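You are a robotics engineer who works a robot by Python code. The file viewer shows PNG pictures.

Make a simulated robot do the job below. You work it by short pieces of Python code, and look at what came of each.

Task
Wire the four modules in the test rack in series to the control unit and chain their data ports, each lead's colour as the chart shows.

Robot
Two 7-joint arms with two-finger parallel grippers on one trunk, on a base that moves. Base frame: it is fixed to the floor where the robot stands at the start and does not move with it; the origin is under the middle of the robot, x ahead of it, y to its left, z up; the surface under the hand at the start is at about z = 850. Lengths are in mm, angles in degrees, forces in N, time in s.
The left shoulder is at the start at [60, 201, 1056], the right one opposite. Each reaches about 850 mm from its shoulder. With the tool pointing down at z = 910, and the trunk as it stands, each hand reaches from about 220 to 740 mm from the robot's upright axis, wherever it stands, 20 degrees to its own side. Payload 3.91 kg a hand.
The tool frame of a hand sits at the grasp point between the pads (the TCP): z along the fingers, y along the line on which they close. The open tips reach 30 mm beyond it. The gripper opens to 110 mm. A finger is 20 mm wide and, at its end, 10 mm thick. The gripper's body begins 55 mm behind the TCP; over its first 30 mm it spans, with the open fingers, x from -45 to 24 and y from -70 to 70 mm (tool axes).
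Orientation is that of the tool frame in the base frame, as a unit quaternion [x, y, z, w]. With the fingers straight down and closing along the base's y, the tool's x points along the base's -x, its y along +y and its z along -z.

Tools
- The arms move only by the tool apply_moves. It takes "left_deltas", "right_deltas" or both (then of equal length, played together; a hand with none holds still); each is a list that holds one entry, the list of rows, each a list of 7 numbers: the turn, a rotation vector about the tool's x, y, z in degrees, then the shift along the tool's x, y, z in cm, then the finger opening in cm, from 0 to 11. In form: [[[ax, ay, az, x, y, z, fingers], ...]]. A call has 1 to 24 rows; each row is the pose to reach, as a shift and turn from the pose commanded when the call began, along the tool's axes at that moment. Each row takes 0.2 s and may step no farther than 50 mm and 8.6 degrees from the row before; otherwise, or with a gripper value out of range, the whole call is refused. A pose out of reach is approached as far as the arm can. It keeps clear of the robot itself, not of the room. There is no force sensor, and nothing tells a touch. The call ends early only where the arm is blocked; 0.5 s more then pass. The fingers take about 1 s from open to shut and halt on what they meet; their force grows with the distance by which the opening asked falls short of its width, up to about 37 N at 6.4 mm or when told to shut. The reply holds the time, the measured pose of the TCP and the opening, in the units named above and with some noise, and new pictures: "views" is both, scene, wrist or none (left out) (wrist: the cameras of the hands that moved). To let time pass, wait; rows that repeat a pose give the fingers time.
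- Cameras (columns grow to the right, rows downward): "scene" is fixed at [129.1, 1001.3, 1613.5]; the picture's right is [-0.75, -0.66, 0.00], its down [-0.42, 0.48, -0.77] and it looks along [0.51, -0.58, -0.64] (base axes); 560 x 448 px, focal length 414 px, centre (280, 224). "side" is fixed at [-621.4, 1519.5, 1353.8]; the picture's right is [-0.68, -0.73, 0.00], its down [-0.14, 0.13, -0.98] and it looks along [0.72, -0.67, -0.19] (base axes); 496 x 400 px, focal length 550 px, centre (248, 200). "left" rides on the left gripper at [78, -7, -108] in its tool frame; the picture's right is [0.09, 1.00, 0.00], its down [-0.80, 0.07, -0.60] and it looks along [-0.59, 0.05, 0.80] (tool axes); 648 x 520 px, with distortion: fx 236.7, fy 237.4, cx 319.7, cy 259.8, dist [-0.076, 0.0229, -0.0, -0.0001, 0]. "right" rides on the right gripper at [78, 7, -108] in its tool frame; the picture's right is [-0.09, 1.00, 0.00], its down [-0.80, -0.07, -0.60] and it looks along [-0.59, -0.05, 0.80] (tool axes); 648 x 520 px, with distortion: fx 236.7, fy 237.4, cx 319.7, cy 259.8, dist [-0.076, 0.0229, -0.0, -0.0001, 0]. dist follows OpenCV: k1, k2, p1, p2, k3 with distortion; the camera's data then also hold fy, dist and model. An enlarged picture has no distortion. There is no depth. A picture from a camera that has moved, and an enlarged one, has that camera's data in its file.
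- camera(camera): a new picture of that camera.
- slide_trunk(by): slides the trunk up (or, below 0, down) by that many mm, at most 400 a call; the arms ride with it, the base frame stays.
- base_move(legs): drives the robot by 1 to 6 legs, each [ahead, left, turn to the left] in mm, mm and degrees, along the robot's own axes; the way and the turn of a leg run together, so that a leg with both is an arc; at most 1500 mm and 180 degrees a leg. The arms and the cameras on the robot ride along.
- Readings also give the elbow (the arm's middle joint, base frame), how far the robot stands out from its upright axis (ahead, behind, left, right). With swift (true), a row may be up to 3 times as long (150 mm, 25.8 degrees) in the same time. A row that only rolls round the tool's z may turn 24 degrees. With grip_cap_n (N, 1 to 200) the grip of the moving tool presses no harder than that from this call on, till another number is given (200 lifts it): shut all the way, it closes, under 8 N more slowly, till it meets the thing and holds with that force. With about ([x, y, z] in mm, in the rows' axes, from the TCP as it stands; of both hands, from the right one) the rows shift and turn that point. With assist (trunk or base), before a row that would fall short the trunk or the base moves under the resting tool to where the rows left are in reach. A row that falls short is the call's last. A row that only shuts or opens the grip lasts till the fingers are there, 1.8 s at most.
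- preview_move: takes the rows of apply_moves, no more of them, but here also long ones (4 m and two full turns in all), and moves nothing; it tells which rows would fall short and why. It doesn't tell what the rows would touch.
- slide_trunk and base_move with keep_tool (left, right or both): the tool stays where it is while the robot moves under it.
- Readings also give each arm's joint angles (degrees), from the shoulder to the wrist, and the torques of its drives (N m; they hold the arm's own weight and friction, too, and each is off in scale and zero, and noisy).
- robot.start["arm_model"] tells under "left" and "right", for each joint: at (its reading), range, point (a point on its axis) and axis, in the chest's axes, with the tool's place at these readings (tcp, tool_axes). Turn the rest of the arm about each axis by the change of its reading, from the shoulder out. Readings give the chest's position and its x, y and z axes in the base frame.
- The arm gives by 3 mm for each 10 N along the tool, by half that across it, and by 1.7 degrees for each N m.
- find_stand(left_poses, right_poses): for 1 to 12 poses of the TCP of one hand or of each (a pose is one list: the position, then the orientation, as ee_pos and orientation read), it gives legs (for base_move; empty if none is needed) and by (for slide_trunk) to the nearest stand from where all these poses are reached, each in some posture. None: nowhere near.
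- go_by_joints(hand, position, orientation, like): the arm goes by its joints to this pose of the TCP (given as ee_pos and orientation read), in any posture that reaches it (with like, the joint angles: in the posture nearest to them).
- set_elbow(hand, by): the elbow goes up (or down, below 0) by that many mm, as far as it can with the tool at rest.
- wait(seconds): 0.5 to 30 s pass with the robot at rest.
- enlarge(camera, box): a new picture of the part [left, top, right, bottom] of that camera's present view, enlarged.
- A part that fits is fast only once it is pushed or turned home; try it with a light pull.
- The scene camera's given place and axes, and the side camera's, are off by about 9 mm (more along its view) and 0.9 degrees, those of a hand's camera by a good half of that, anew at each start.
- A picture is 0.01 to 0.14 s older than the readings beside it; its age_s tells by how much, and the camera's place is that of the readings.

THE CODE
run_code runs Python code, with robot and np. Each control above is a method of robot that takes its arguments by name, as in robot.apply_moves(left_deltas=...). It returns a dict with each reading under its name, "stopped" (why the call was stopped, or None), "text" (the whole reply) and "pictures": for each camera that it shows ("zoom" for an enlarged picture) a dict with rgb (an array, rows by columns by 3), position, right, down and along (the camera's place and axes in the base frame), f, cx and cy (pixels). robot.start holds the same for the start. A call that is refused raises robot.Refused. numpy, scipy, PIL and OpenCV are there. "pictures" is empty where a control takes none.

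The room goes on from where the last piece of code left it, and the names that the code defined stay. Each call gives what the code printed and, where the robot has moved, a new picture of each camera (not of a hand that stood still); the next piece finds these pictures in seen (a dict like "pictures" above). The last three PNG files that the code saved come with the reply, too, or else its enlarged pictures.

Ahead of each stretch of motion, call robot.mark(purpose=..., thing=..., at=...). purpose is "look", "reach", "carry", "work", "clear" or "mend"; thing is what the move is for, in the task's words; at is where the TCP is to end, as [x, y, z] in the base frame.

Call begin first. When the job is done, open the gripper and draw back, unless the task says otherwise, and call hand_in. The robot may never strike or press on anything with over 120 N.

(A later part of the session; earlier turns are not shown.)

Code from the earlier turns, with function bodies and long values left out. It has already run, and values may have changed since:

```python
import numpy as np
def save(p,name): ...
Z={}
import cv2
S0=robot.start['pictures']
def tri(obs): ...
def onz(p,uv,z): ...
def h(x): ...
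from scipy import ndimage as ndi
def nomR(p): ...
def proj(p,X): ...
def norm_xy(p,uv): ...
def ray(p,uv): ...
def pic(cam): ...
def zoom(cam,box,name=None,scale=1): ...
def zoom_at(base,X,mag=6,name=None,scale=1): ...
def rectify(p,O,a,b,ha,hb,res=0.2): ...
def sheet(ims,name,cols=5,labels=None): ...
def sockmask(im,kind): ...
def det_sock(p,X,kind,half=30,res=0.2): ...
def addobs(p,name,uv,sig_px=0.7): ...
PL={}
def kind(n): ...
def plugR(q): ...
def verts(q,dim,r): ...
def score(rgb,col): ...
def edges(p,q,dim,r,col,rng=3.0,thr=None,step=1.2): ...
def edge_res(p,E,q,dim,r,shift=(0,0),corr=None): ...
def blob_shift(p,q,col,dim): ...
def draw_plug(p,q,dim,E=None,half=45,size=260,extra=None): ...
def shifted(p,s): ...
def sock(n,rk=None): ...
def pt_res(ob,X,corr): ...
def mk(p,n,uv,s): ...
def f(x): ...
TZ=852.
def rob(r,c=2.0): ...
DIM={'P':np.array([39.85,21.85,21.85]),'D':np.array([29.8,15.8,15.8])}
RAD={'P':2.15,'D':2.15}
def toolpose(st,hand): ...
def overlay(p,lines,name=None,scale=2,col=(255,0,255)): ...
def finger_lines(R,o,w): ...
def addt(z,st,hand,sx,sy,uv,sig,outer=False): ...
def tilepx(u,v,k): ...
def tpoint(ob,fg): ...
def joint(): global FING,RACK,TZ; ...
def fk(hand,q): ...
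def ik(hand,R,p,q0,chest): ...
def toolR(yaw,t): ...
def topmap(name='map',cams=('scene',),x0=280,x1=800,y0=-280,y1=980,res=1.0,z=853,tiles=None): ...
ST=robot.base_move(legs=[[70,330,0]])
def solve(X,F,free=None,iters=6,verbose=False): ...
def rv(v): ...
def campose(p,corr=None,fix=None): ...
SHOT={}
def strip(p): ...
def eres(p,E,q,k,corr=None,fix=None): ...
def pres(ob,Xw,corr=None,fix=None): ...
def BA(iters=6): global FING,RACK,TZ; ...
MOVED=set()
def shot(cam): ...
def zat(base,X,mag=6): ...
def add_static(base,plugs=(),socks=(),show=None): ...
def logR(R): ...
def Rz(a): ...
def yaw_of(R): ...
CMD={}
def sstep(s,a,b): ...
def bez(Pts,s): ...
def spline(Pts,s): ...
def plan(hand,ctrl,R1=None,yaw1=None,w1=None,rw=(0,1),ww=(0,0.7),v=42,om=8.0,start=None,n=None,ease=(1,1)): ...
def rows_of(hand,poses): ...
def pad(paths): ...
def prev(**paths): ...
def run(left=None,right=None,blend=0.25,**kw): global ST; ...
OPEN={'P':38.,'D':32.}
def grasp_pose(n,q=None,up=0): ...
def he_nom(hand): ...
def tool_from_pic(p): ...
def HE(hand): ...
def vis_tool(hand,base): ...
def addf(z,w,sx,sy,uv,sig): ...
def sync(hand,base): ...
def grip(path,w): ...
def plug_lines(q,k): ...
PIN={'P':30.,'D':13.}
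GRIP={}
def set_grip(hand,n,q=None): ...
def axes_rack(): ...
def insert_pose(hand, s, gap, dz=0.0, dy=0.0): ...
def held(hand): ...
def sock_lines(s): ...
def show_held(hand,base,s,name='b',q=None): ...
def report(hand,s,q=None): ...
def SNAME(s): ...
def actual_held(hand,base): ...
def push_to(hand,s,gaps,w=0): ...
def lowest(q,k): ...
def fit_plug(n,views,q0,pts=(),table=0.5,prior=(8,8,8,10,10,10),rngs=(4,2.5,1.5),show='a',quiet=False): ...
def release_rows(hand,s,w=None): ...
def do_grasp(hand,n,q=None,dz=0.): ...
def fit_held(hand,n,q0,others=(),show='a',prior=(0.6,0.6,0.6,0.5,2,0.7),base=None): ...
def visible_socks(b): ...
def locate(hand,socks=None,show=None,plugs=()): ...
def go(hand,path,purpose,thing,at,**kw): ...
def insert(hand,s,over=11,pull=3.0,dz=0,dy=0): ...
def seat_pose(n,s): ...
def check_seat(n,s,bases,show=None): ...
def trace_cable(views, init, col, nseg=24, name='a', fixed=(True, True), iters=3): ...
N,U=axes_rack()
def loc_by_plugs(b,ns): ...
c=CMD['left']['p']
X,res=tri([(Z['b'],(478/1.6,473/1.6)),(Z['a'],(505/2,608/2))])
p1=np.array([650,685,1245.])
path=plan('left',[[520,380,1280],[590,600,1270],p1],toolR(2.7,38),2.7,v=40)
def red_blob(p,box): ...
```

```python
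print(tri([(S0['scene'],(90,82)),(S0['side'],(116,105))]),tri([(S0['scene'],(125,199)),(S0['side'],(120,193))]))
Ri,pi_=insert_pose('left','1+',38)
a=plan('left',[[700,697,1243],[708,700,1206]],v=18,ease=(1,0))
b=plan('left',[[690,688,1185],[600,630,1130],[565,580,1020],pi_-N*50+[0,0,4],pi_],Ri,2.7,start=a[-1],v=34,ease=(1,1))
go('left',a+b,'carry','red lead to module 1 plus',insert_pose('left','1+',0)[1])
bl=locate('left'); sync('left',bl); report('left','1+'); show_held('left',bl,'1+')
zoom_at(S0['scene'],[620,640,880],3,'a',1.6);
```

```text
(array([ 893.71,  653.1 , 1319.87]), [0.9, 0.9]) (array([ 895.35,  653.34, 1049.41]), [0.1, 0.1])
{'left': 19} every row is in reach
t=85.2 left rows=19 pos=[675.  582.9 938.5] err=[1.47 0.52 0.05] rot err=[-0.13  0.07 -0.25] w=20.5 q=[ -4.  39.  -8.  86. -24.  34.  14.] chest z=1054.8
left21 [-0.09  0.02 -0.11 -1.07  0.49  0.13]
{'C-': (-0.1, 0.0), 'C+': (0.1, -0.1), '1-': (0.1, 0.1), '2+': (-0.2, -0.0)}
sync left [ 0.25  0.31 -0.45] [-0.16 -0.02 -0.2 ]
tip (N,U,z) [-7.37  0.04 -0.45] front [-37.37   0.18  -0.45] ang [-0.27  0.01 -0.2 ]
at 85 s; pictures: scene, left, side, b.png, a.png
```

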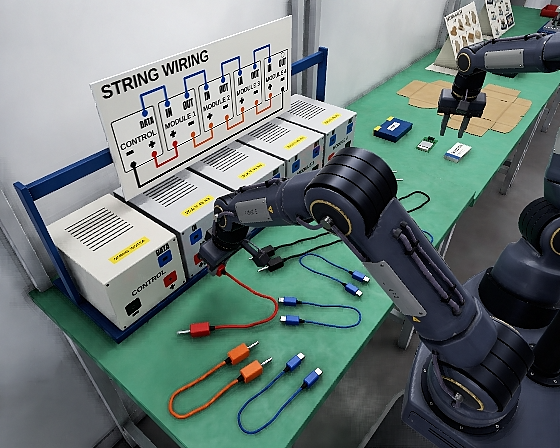

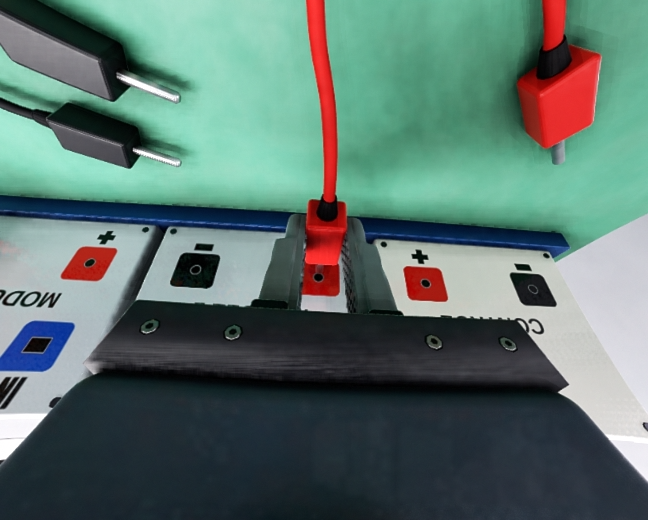

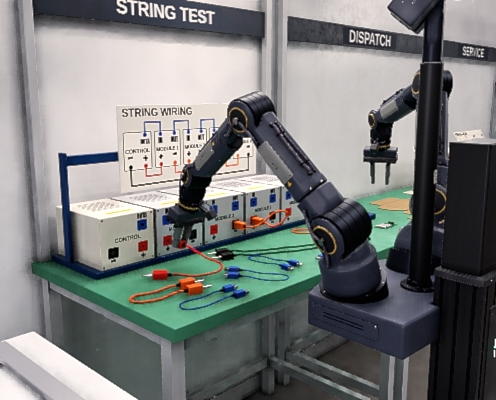

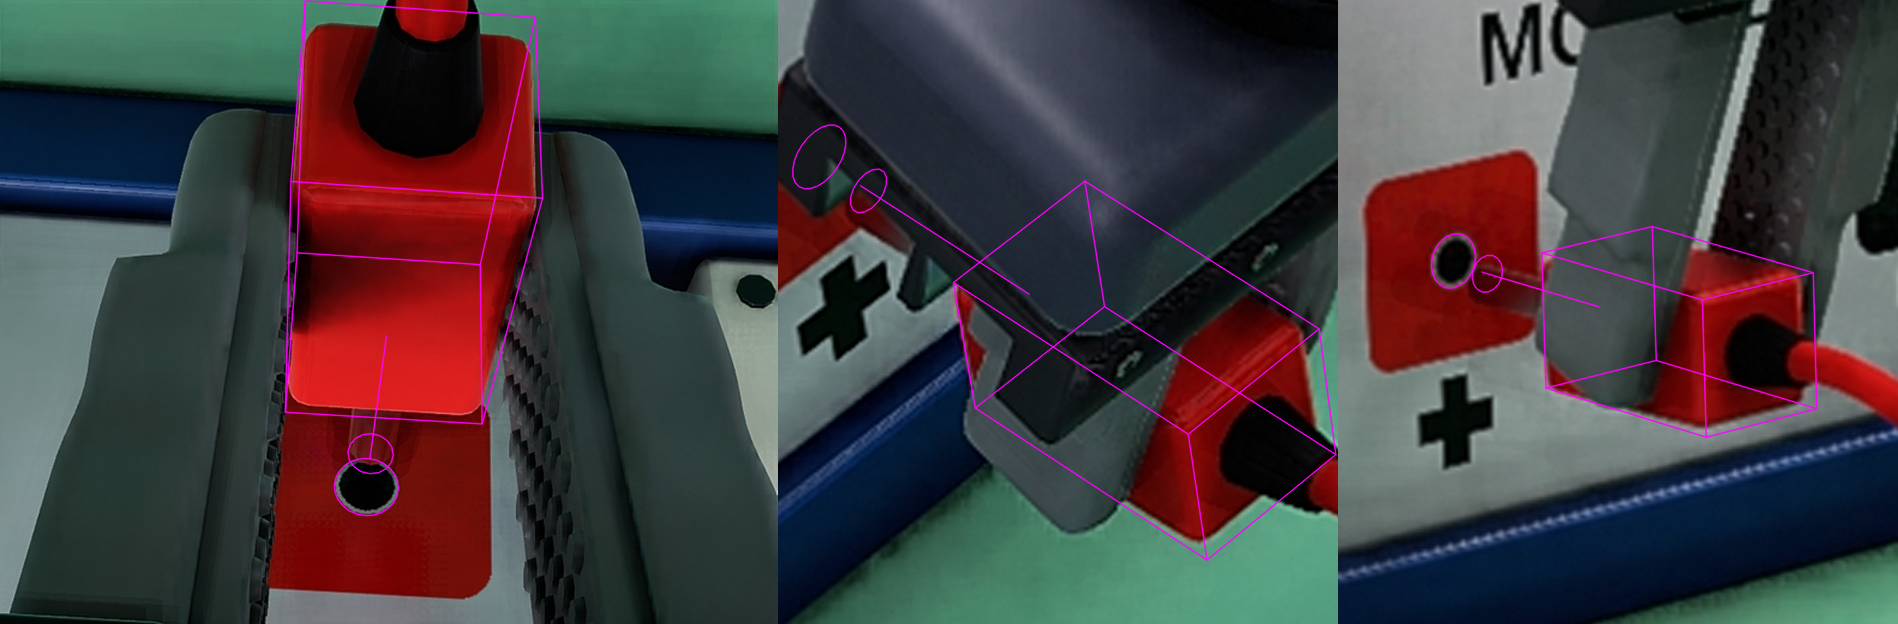

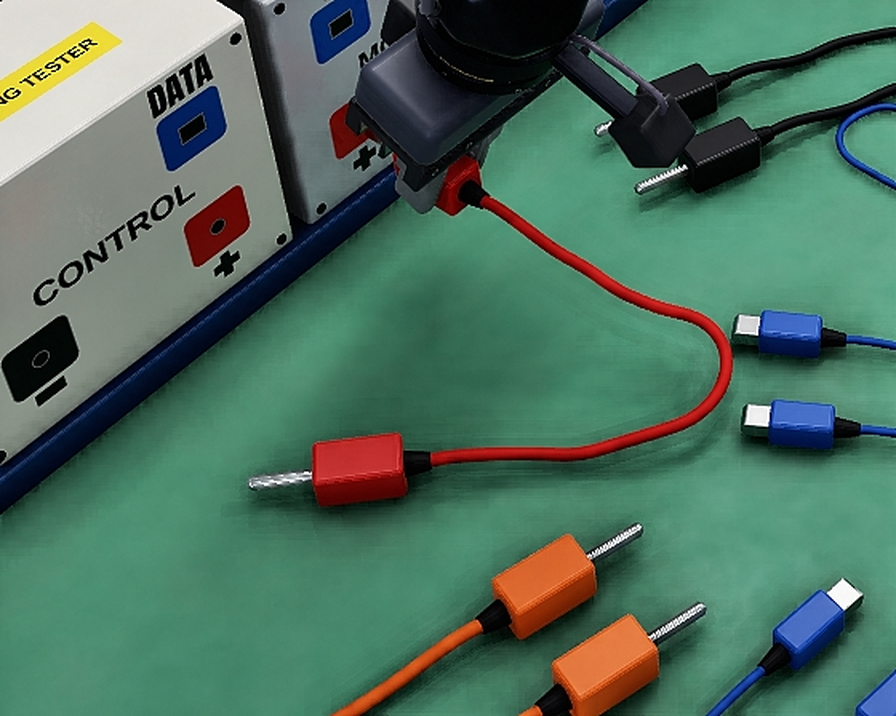

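```python
def refine_held(hand,b,others=('side',),prior=(1,0.5,1,0.4,1.5,0.5),show='a'):
    n=GRIP[hand]['n']; q0=held(hand)
    q=fit_plug(n,[zat(b,q0[:3],4)]+[zoom_at(S0[c],q0[:3],6) for c in others],q0,table=0,prior=prior,rngs=(2,1.2),show=show); print('change',q-q0); return q
q=refine_held('left',bl,('side','scene')); report('left','1+',q)
```

```text
Ra [685.71 583.28 913.3    2.5    2.92  -0.14] sd [0.22 0.09 0.17 0.28 0.56 0.42] low 52.1 [(74, 0.12), (44, 0.31), (39, 0.19)]
change [ 1.31  0.06 -0.3   0.05  2.91  0.06]
tip (N,U,z) [-6.13  0.08 -3.29] front [-36.09   0.2   -1.76] ang [-0.22  2.92 -0.14]
at 85 s; pictures: a.png
```

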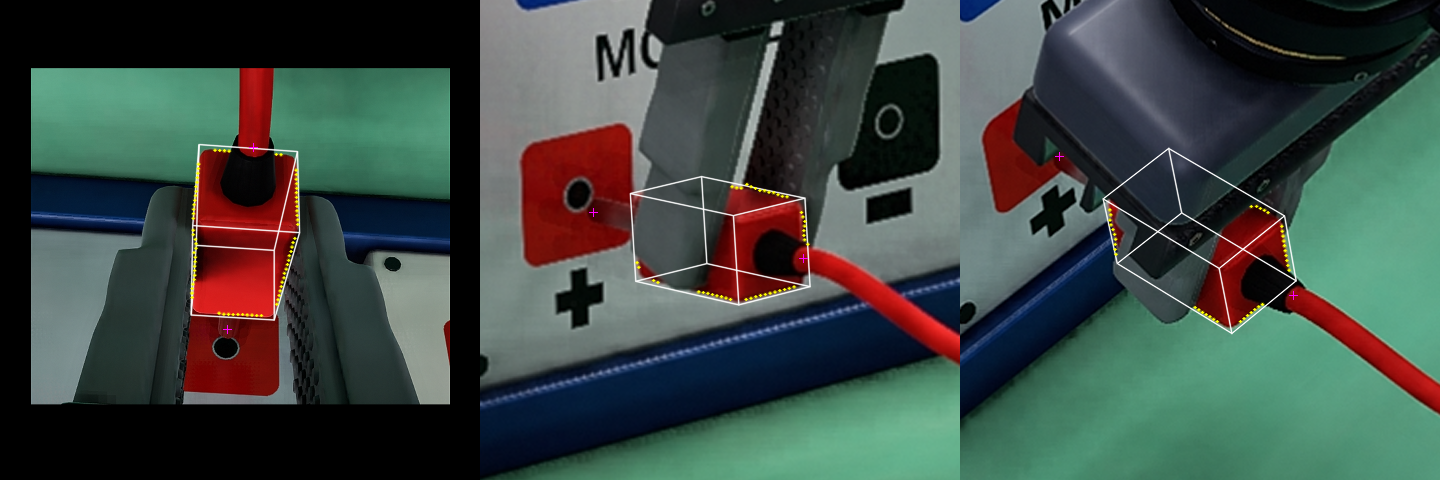

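```python
def pin_view(hand,b,s,q=None,name='a',cams=('side',),half=22,size=560):
    q=held(hand) if q is None else q; k=kind(GRIP[hand]['n']); R=plugR(q); tip=q[:3]+R[:,0]*(DIM[k][0]/2+PIN[k]); ims=[]
    for z in [zat(b,tip,6)]+[zoom_at(S0[c],tip,6) for c in cams]:
        Rc,o=campose(z); pxmm=z['f']/((tip-o)@Rc[:,2]); c=proj(z,tip); sc_=size/(2*half*pxmm)
        M=np.array([[sc_,0,size/2-sc_*c[0]+0.5*sc_-0.5],[0,sc_,size/2-sc_*c[1]+0.5*sc_-0.5]]); im=cv2.warpAffine(z['rgb'],M,(size,size),flags=cv2.INTER_CUBIC)
        im=(255*np.clip(im/np.percentile(im,99.5),0,1)**0.55).astype(np.uint8); T=lambda X:(proj(z,np.array(X))-c)*sc_+size/2-0.5
        if k=='P':
            v=tip-o; nn=np.cross(R[:,0],v); nn/=np.linalg.norm(nn); mm=np.cross(v,nn); mm/=np.linalg.norm(mm); mm*=np.sign(mm@R[:,0]); cen=tip-R[:,0]*3
            pts=[cen+3*(np.cos(a)*nn+np.sin(a)*mm) for a in np.linspace(0,np.pi,9)]+[cen-R[:,0]*d+sg*3*nn for d in(5,10,15,20) for sg in(1,-1)]
        else:
            pts=[tip-R[:,0]*d+R[:,1]*a*6+R[:,2]*c_*4.3 for d in(2.5,7,11) for a in(1,-1) for c_ in(1,-1)]
        for u in T(pts): cv2.circle(im,tuple((u*16).astype(int)),30,(0,255,255),-1,cv2.LINE_AA,4)
        for L in sock_lines(s):
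            for u in T(L[::2] if len(L)>6 else L): cv2.circle(im,tuple((u*16).astype(int)),24,(255,255,0),-1,cv2.LINE_AA,4)
        ims.append(im)
    sheet(ims,name,3)
pin_view('left',bl,'1+')
```

```text
at 85 s; pictures: a.png
```

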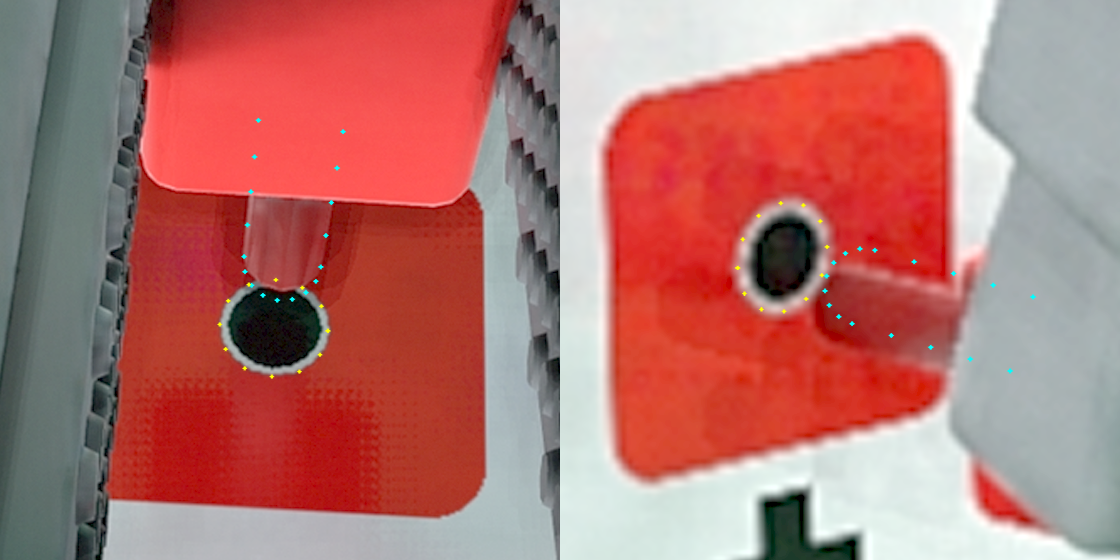

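```python
q=held('left')+np.array([1.0,0,-0.3,0,1.5,0]); set_grip('left','Ra',q); pin_view('left',bl,'1+',name='c')
bl=insert('left','1+')
X=onz(S0['scene'],(200,329),TZ+11); 
q=fit_plug('Rb',[zoom_at(S0[c],X,6) for c in('scene','side')],np.r_[X,55,0,0],rngs=(6,4,2.5,1.5),prior=(20,20,5,20,5,5)); PL['Rb']=q; MOVED.add('Rb')
```

```text
grip [-1.14 -0.04 27.13] [-0.12  1.61  0.02]
t=87.8 left rows=11 pos=[710.6 584.1 937.7] err=[ 3.75  0.1  -0.75] rot err=[-0.03  0.06  0.24] w=20.5 q=[ -3.  43.  -8.  79. -24.  35.  14.] chest z=1054.5
torque change [-0.79 -0.89  0.02  2.29  0.22  0.92 -0.02]
left22 [-0.04  0.03 -0.07 -0.75 -0.07 -0.22]
{'C-': (-0.1, 0.0), 'C+': (0.2, -0.0), '1-': (-0.1, -0.0)}
tool vs cmd (N,U,z) [ 2.56 -0.34 -0.07] [ 0.05 -0.04  0.27]
tip (N,U,z) [29.57 -0.02 -0.02] front [-0.42 -0.16 -0.04] ang [ 0.27 -0.05  0.05]
Rb [622.43 702.16 861.04  62.03   0.71  -3.08] sd [0.19 0.16 0.16 0.87 0.69 1.06] low 0.1 [(100, 0.08), (95, 0.1)]
at 88 s; pictures: scene, left, side, c.png, b.png, a.png
```

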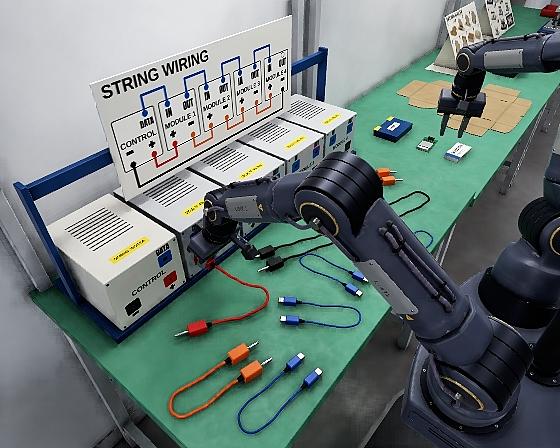

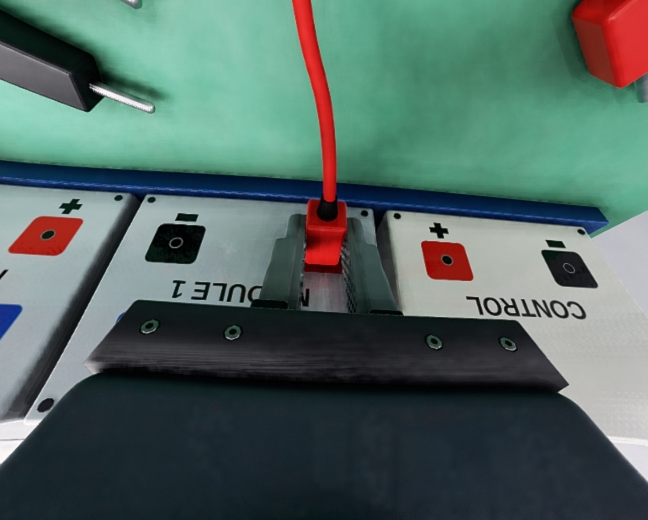

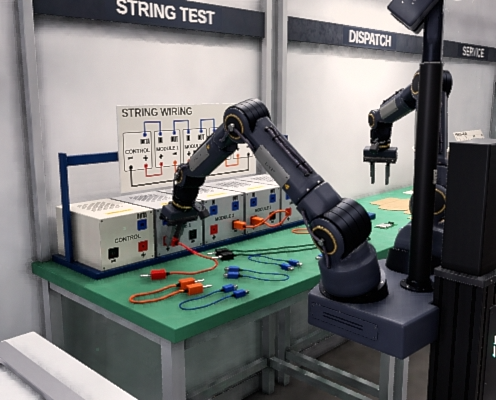

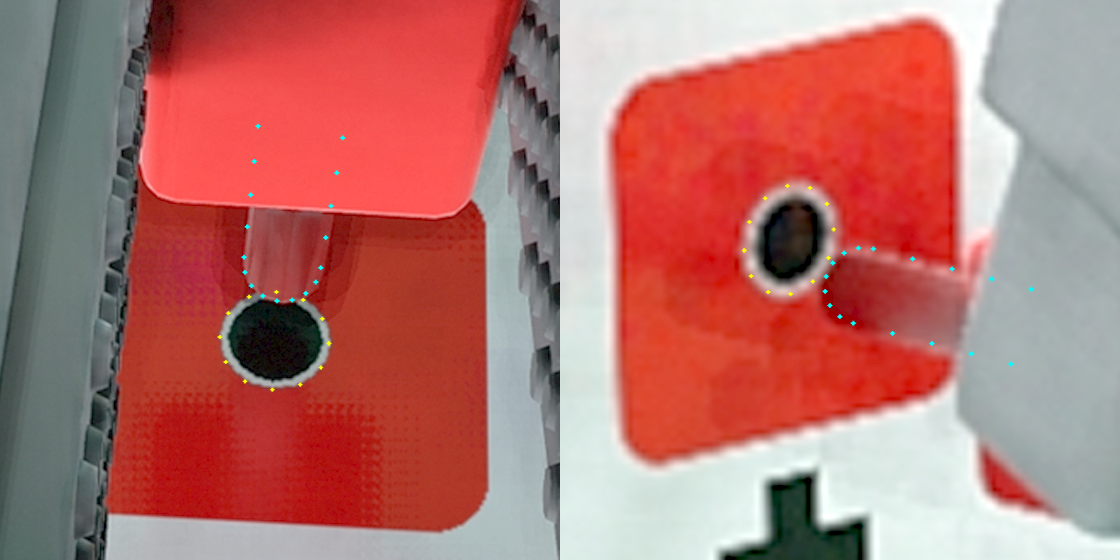

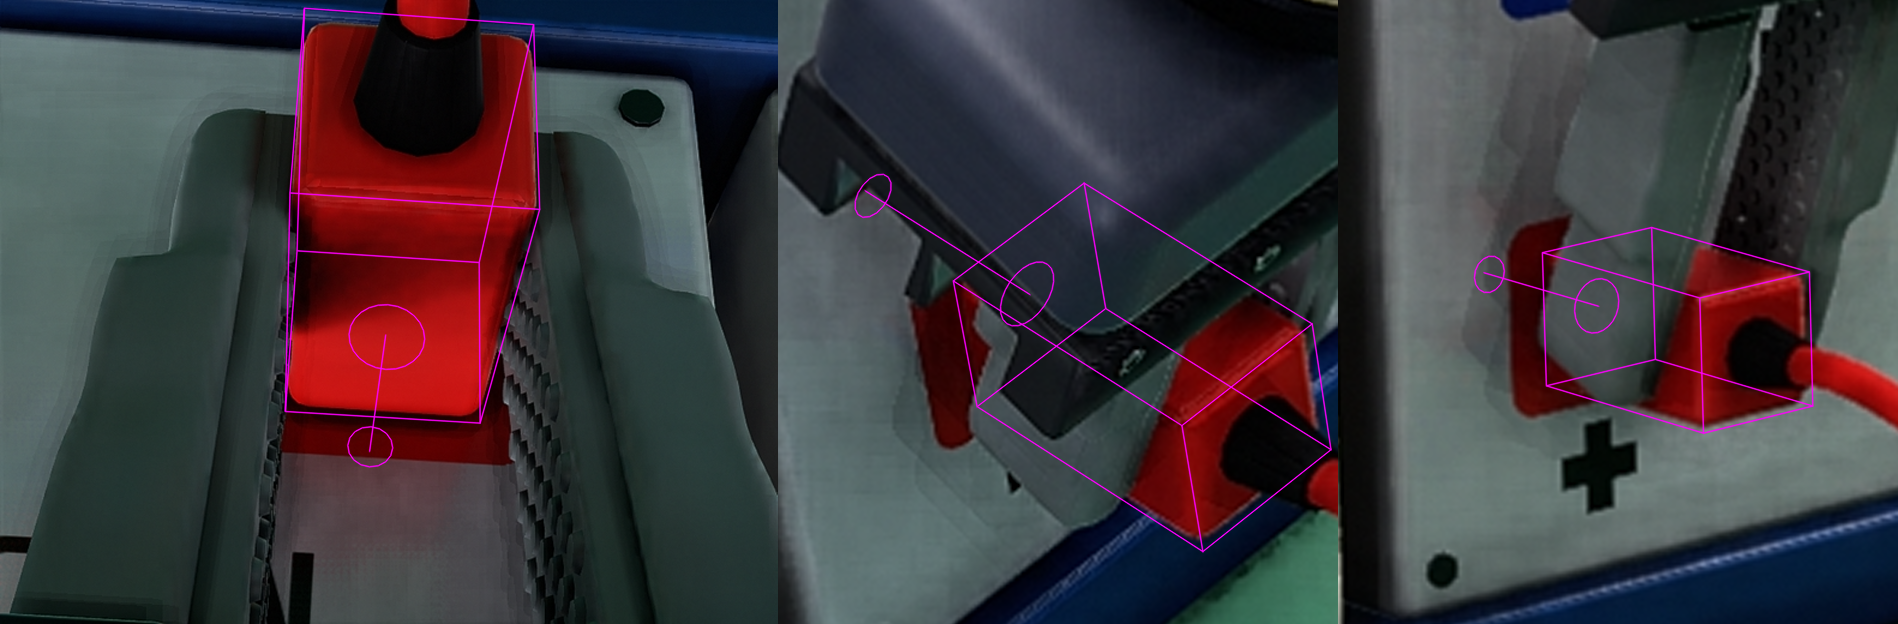

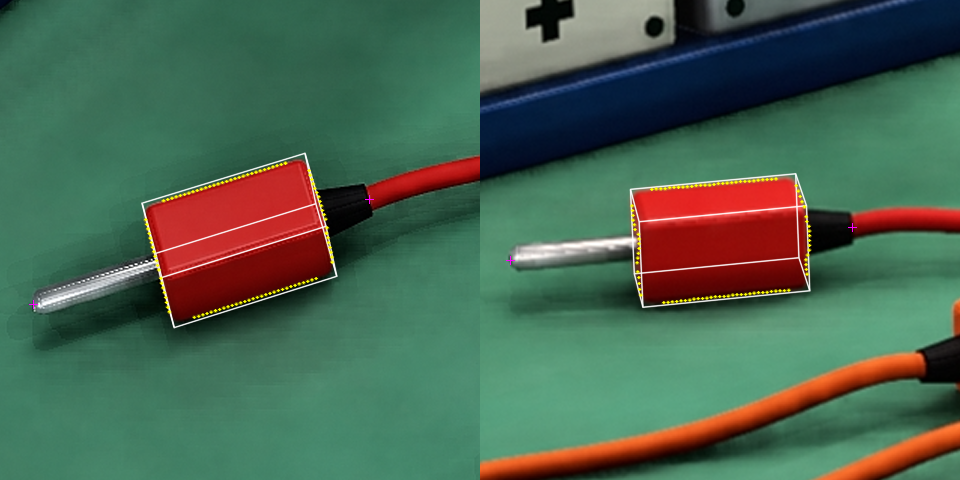

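```python
def release_and_reach(hand,s,n,mid,yaw,up=36,w=None,rw=(0.15,0.97),thing='',extra=None,v=38,om=8.0,back=48):
    Rg,pg=grasp_pose(n,up=up); rel=release_rows(hand,s); c=rel[-1]
    path=rel+plan(hand,[c['p']-c['R'][:,2]*back]+list(mid)+[pg+[0,0,35],pg],Rg,yaw,w or OPEN[kind(n)],rw=rw,start=c,v=v,om=om)
    return go(hand,path,'reach',thing,grasp_pose(n)[1],**(extra or {}))
def hover_fit(hand,n,others=('scene','side'),show='a',table=0.7,extra_plugs=()):
    # plug from the fixed cameras, then the hand camera relative to that plug
    q=PL[n]
    if others: q=fit_plug(n,[zoom_at(S0[c],q[:3],6) for c in others],q,table=table,prior=(3,3,2,4,3,4),show=None)
    b=shot(hand); c=CMD[hand]; Rh,th=HE(hand); R,o=campose(b); f_cmd=np.r_[logR(c['R']@Rh@R.T),c['p']+c['R']@th-o]
    SHOT[b['shot']]=f_cmd*0.5; f0=f_cmd*0.5; k=kind(n); z=zat(b,q[:3],3.2); X={'s':f0.copy(),'q':q.copy()}; zs=[zoom_at(S0[c_],q[:3],6) for c_ in others]
    for rng in(4,2.5,1.5):
        SHOT[b['shot']]=X['s']; E=edges(z,X['q'],DIM[k],RAD[k],n[0],rng=rng); Es=[edges(zz,X['q'],DIM[k],RAD[k],n[0],rng=min(rng,2)) for zz in zs]
        F=[(['s'],lambda v:(v-f0)/np.array([.15,.15,.15,1,1,.8]),None),(['q'],lambda v:(v-q)/np.array([2,2,1.5,3,2,3]),None),(['s','q'],lambda fx,v:eres(z,E,v,k,None,fx)/0.5,0.4*rng)]
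        if table: F.append((['q'],lambda v:np.array([(lowest(v,k)-TZ)/table]),None))
        for zz,E_ in zip(zs,Es):
            if len(E_): F.append((['q'],lambda v,zz=zz,E_=E_:eres(zz,E_,v,k)/0.8,0.5))
        sd=solve(X,F)
    SHOT[b['shot']]=X['s']; q=X['q']; PL[n]=q; sync(hand,b); print(n,q,'sd',sd['q'],'low',round(lowest(q,k)-TZ,1),'hand edges',len(E),np.median(np.abs(eres(z,E,q,k))).round(2))
    ex=[q[:3]+plugR(q)[:,0]*(DIM[k][0]/2+PIN[k])]
    if show: sheet([draw_plug(zz,q,DIM[k],E_,half=58 if k=='P' else 40,size=480,extra=ex) for zz,E_ in zip([z]+zs,[E]+Es)],show,3)
    return b
release_and_reach('left','1+','Rb',[[645,650,985]],62,thing='red lead, second plug')
bl=hover_fit('left','Rb')
```

```text
{'left': 13} every row is in reach
t=91.1 left rows=13 pos=[617.9 693.8 920.7] err=[ 0.06  0.27 -0.6 ] rot err=[0.26 0.19 0.04] w=37.6 q=[-13.  41. -32.  88. -25.  40.  68.] chest z=1054.2
Rb [622.6  702.16 860.84  62.23   0.41  -3.04] sd [0.23 0.17 0.16 0.95 0.7  1.11] low -0.0 [(79, 0.09), (95, 0.1)]
sync left [ 0.12 -1.13  0.47] [ 0.06  0.1  -0.05]
Rb [622.64 702.12 860.81  63.27  -0.04  -2.85] sd [0.2  0.15 0.15 0.33 0.5  0.53] low 0.1 hand edges 83 0.1
at 91 s; pictures: scene, left, side, a.png
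```

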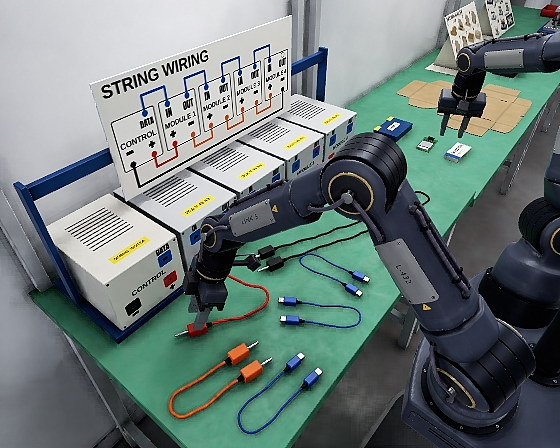

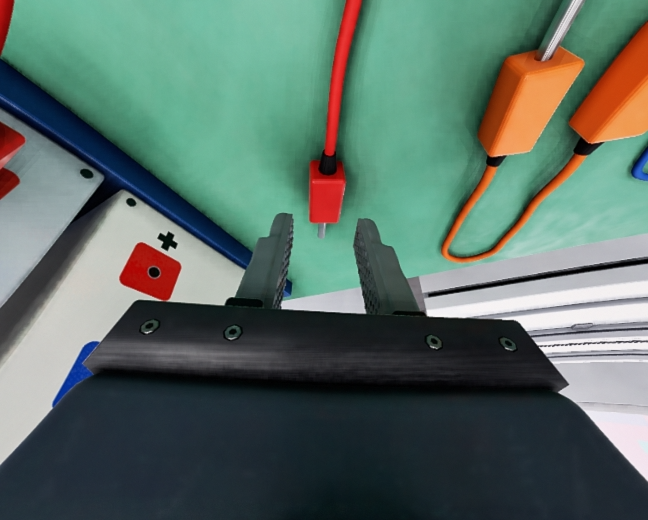

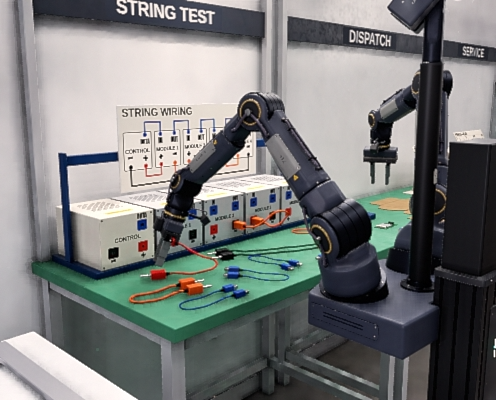

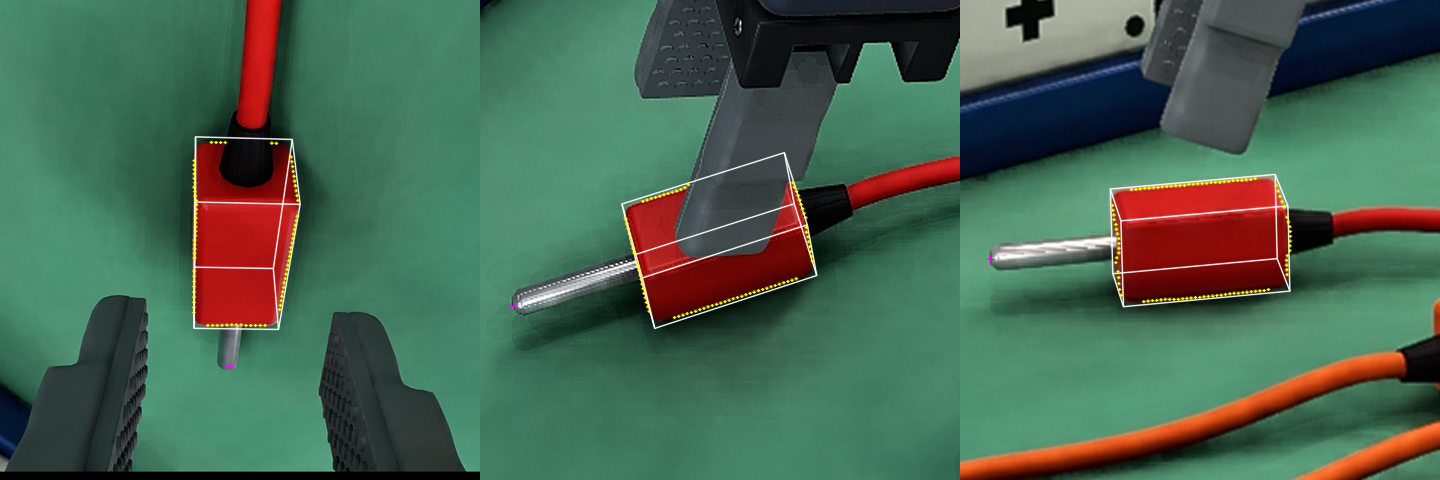

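```python
def grasp_and_fit(hand,n,others=(),show='c',dz=0.):
    do_grasp(hand,n,dz=dz); k=kind(n); w=ST[hand+'_width']; assert DIM[k][1]-3.5<w<DIM[k][1]+1.5,w
    q0=PL[n].copy(); q0[5]=0 if abs(q0[5])<45 else 180
    c=CMD[hand]; q0[:3]-=c['R'][:,1]*((q0[:3]-c['p'])@c['R'][:,1])
    b,q=fit_held(hand,n,q0,others,show=show,prior=(0.7,0.7,0.5,0.5,0.6,0.7)); set_grip(hand,n,q); return b
def carry(hand,s,mid,thing,rw=(0.08,0.9),lift=45,v=38,om=8.0,yaw=2.7,extra=None):
    k=kind(GRIP[hand]['n']); Ri,pi_=insert_pose(hand,s,PIN[k]+7); c=CMD[hand]['p']
    path=plan(hand,[c+[0,0,lift]]+list(mid)+[pi_-N*32+[0,0,2],pi_],Ri,yaw,rw=rw,v=v,om=om)
    go(hand,path,'carry',thing+' to '+SNAME(s),insert_pose(hand,s,0.4)[1],**(extra or {}))
    b=locate(hand); sync(hand,b); report(hand,s); show_held(hand,b,s); pin_view(hand,b,s); return b
bl=grasp_and_fit('left','Rb',['side'])
bl=carry('left','C+',[],'red lead',lift=50)
```

```text
t=93.2 left rows=7 pos=[619.6 694.2 884.3] err=[ 1.5   1.09 -0.64] rot err=[ 0.14  0.22 -0.21] w=20.7 q=[-12.  46. -33.  89. -25.  35.  71.] chest z=1054.2
Rb [622.47 701.85 860.35  63.23   0.26  -0.32] sd [0.12 0.16 0.13 0.34 0.45 0.53] low -0.1 [(77, 0.12), (76, 0.25)]
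grip [ 0.17  0.04 26.46] [-0.32  0.3  -0.04]
{'left': 10} every row is in reach
t=95.6 left rows=10 pos=[670.8 673.1 937.5] err=[ 0.15  0.87 -1.08] rot err=[0.05 0.15 0.11] w=20.7 q=[ 11.  37.  -1.  83. -24.  36.   3.] chest z=1054.2
left25 [-0.09  0.03 -0.02 -0.85 -0.38 -0.07]
{'C-': (0.0, -0.1), '1-': (-0.0, 0.0)}
sync left [-0.46  0.45 -0.18] [-0.1   0.12 -0.01]
tip (N,U,z) [-7.46  0.67 -0.62] front [-37.46   0.67  -0.54] ang [ 0.02  0.16 -0.08]
at 96 s; pictures: scene, left, side, c.png, b.png, a.png
```

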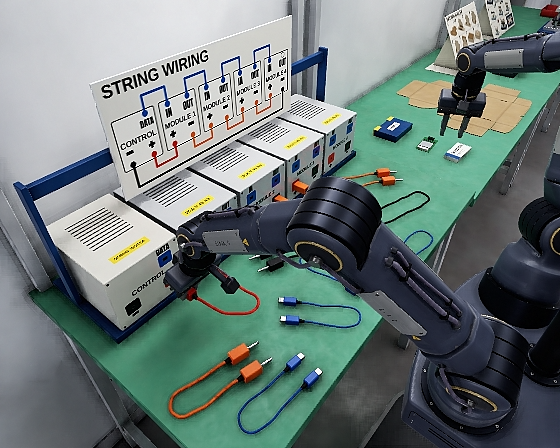

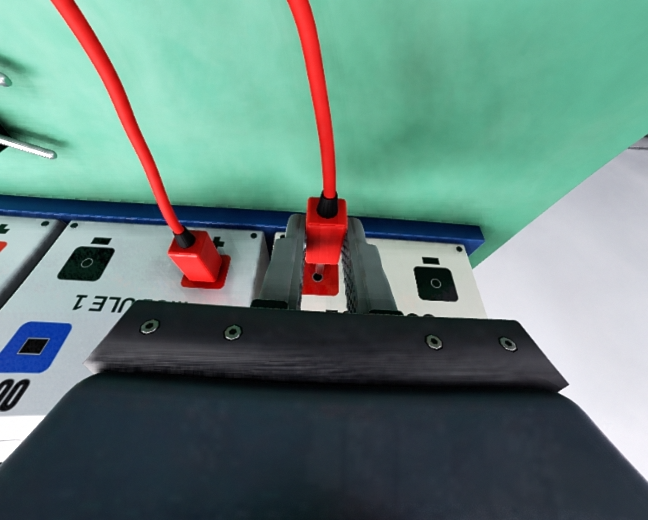

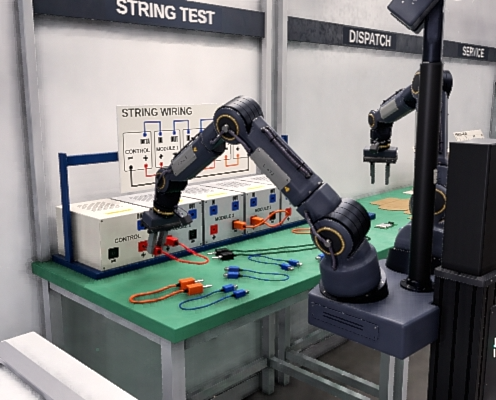

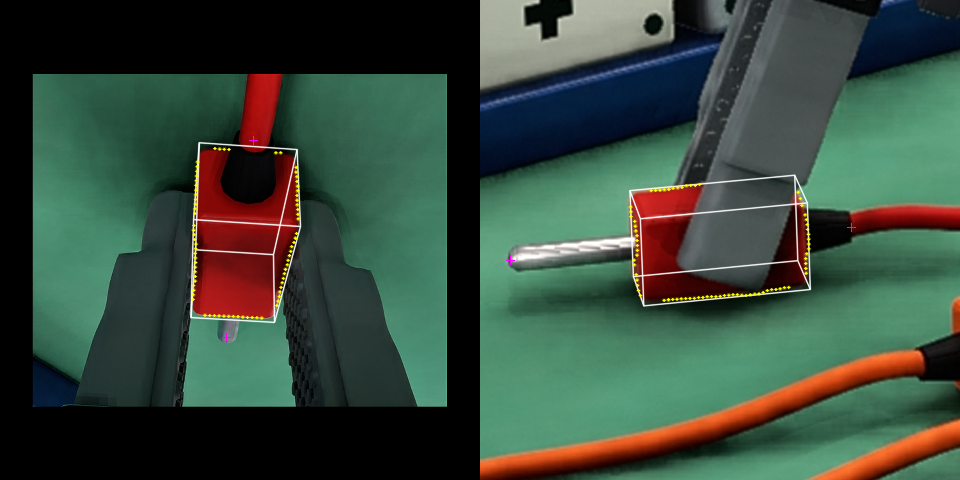

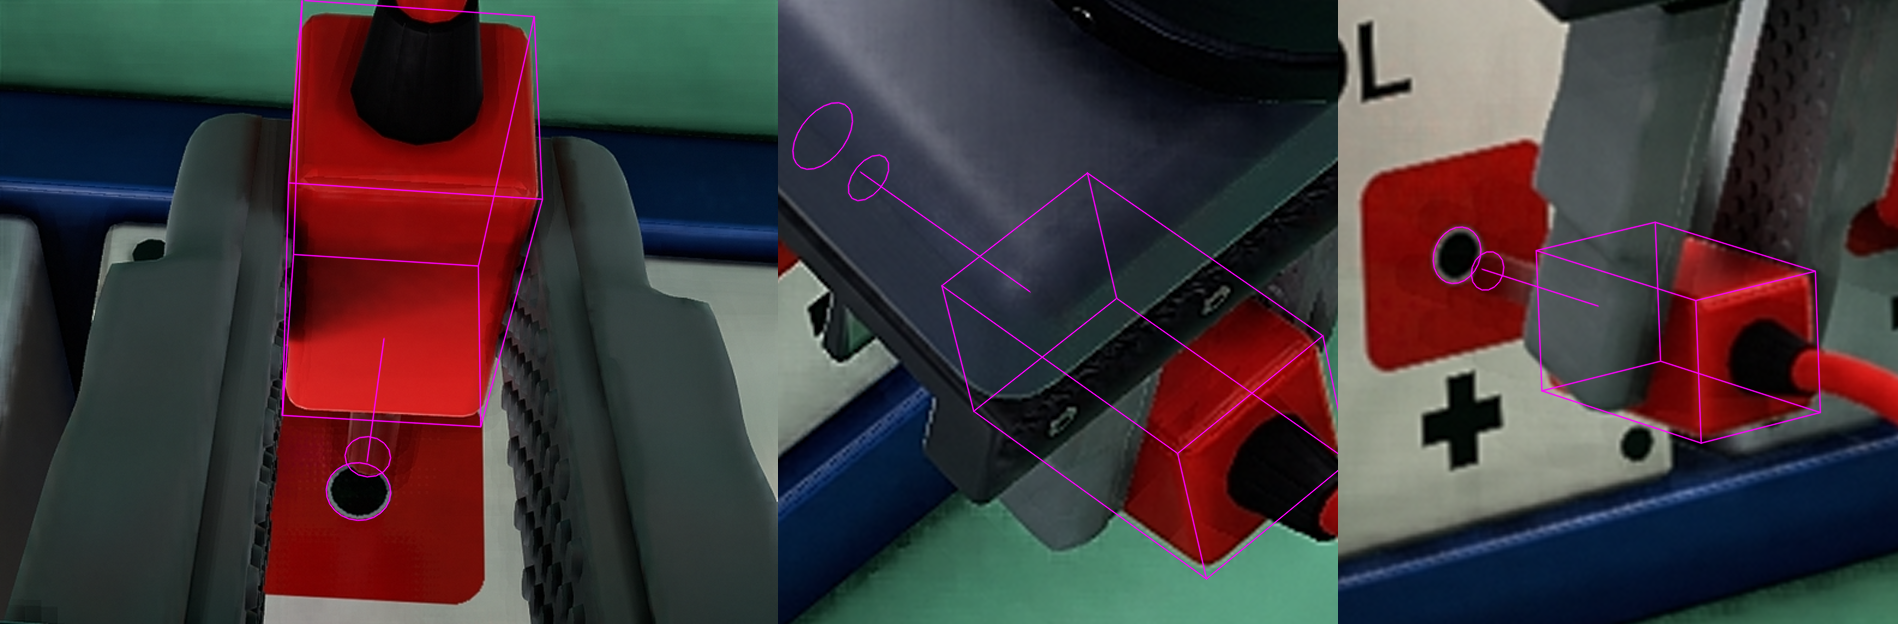

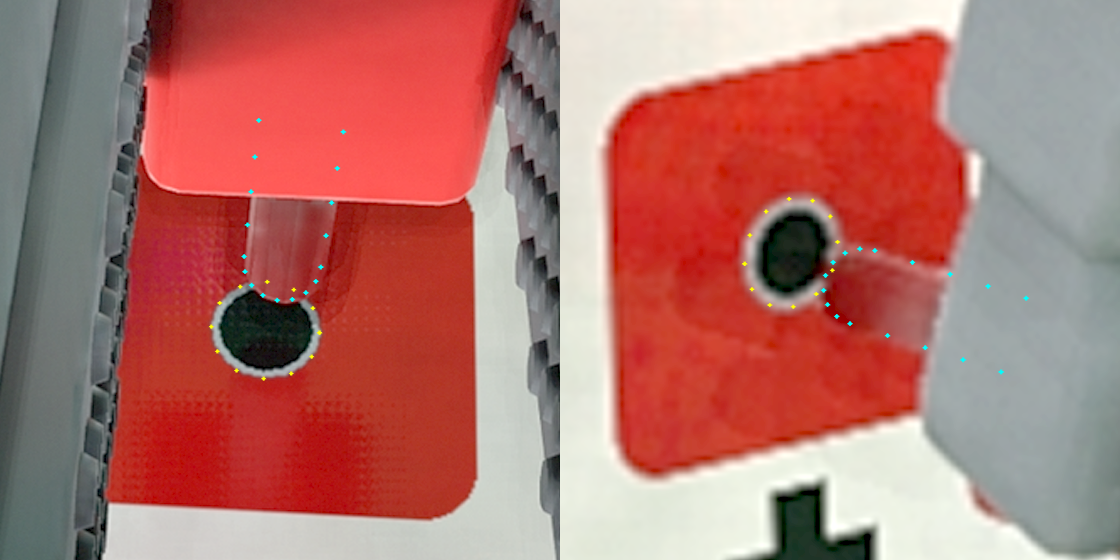

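```python
bl=insert('left','C+')
topmap('map')
```

```text
t=98.3 left rows=11 pos=[708.1 673.3 938.6] err=[ 3.49 -0.54  0.02] rot err=[-0.11 -0.08 -0.27] w=20.7 q=[ 11.  42.  -0.  73. -23.  40.   2.] chest z=1055.5
torque change [ 0.51 -2.09  0.    0.62  0.17  0.58 -0.09]
left26 [ 0.04  0.03  0.1  -0.97  1.13  0.03]
{'C-': (0.1, -0.0)}
tool vs cmd (N,U,z) [ 3.73  0.54 -0.92] [-0.04 -0.16 -0.07]
tip (N,U,z) [30.8   0.44 -0.75] front [ 0.8   0.48 -0.83] ang [-0.07 -0.16 -0.04]
at 98 s; pictures: scene, left, side, b.png, map.png
```

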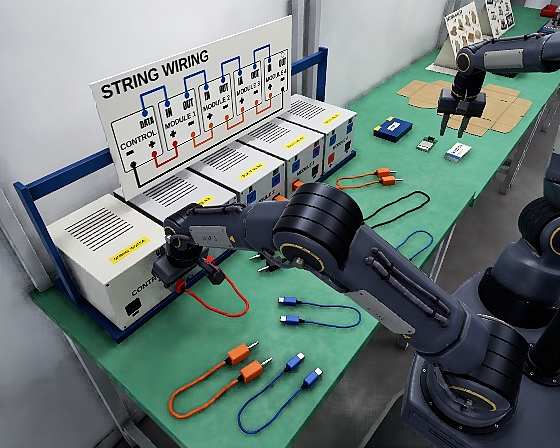

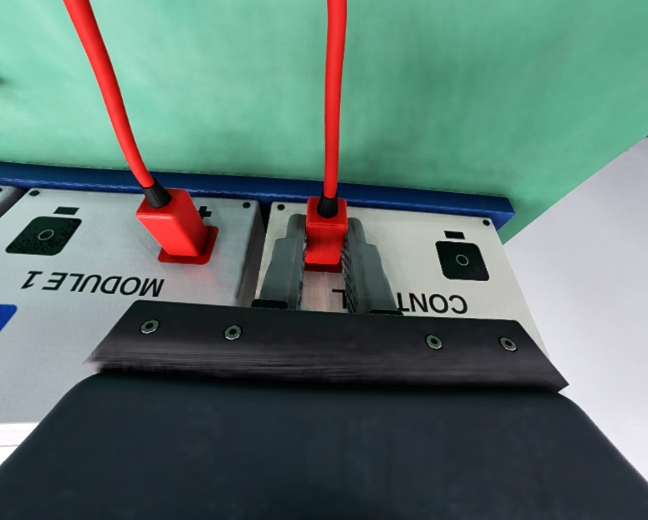

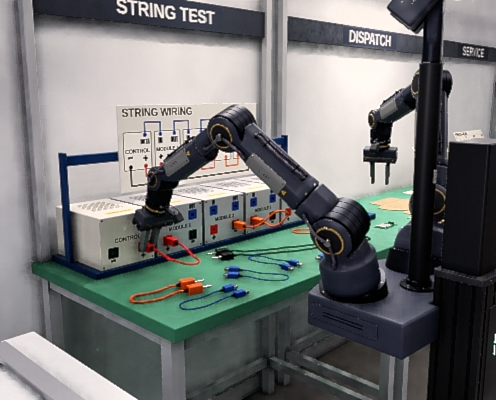

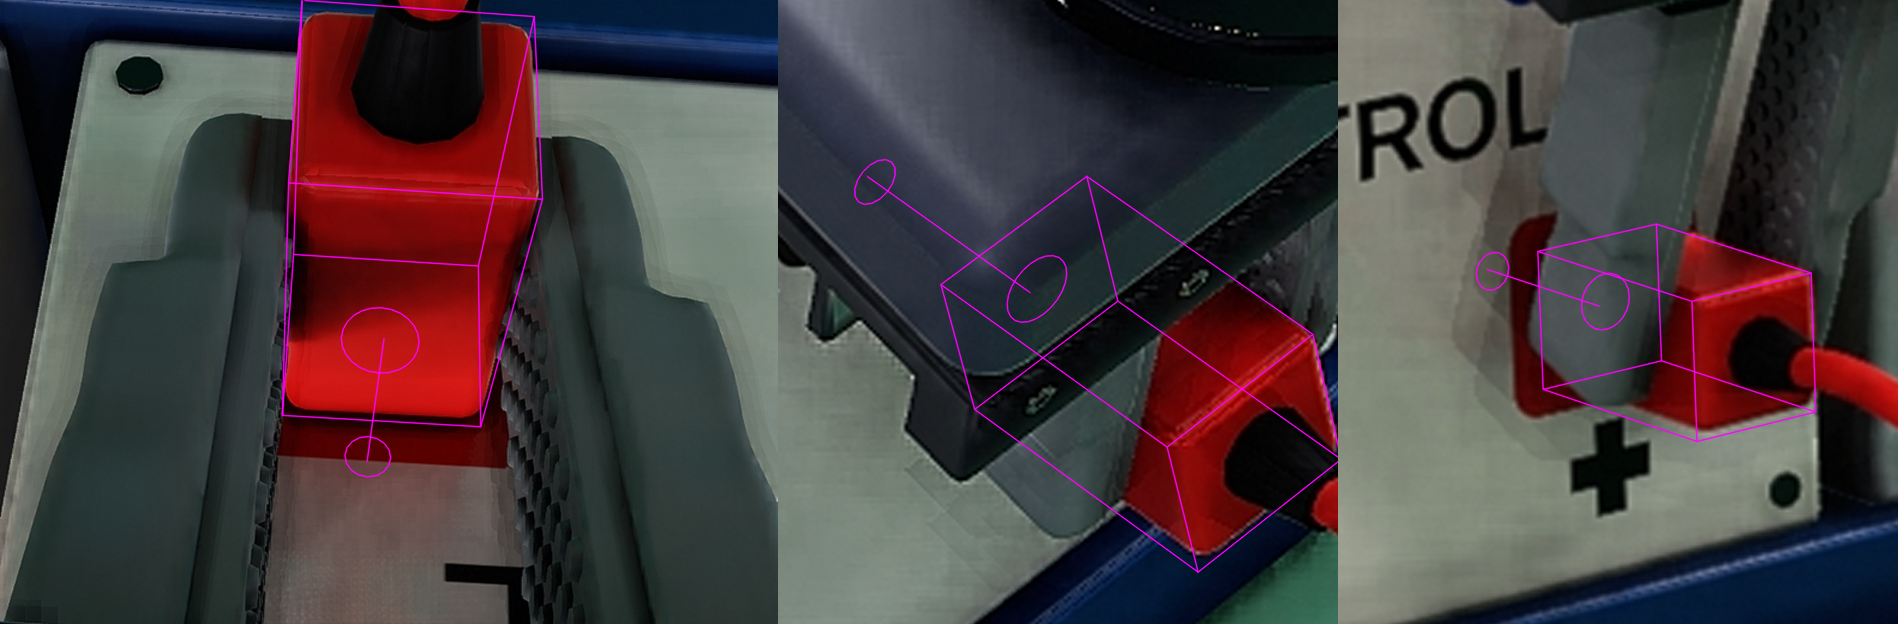

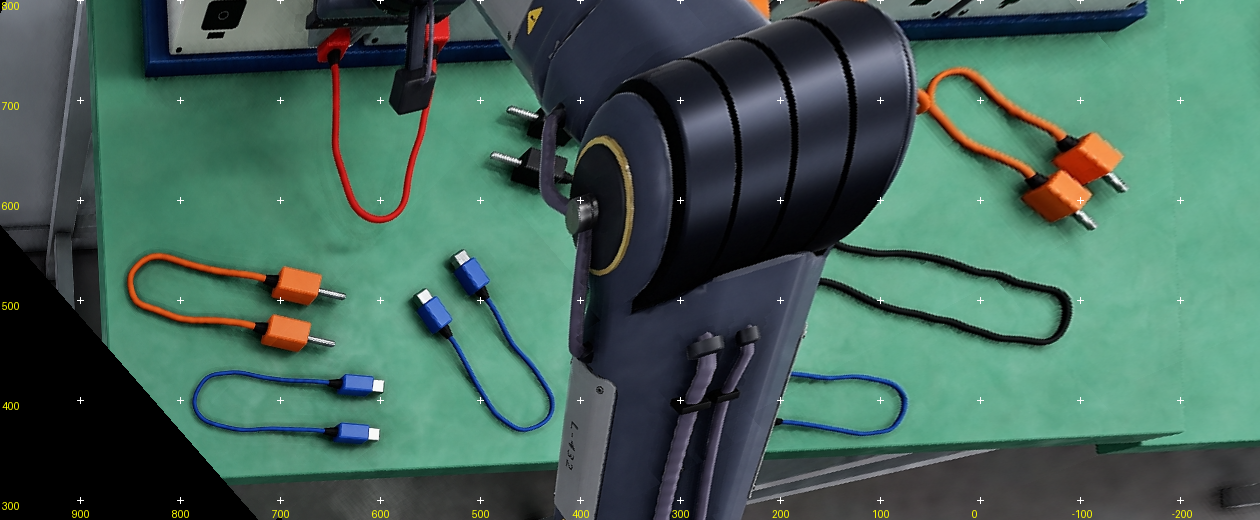

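```python
release_and_reach('left','C+','Kb',[[660,600,1010],[625,480,990]],71,thing='black lead, first plug',back=60)
check_seat('Rb','C+',[S0['scene'],S0['side']],'b')
bl=hover_fit('left','Kb',others=('side','scene'),table=0.3)
```

```text
{'left': 15} every row is in reach
t=102.2 left rows=15 pos=[622.2 440.  920.6] err=[-0.19  2.83  0.17] rot err=[-0.05 -0.24 -0.06] w=37.7 q=[-36.  55. -24.  80. -26.  57. 105.] chest z=1053.0
C+ offset from seated (N,U,z) [0.04 0.2  0.16] angles [-0.84  0.77 -0.41] inliers 125
Kb [625.44 447.56 860.99  74.01  -1.36  -1.47] sd [0.29 0.32 0.32 1.13 0.76 2.05] low 0.1 [(59, 0.25), (78, 0.11)]
sync left [-0.53  0.13  1.8 ] [ 0.07 -0.12  0.08]
Kb [625.7  447.51 860.72  72.85  -0.71  -0.58] sd [0.22 0.26 0.23 0.46 0.6  1.13] low 0.1 hand edges 82 0.14
at 102 s; pictures: scene, left, side, b.png, a.png
```

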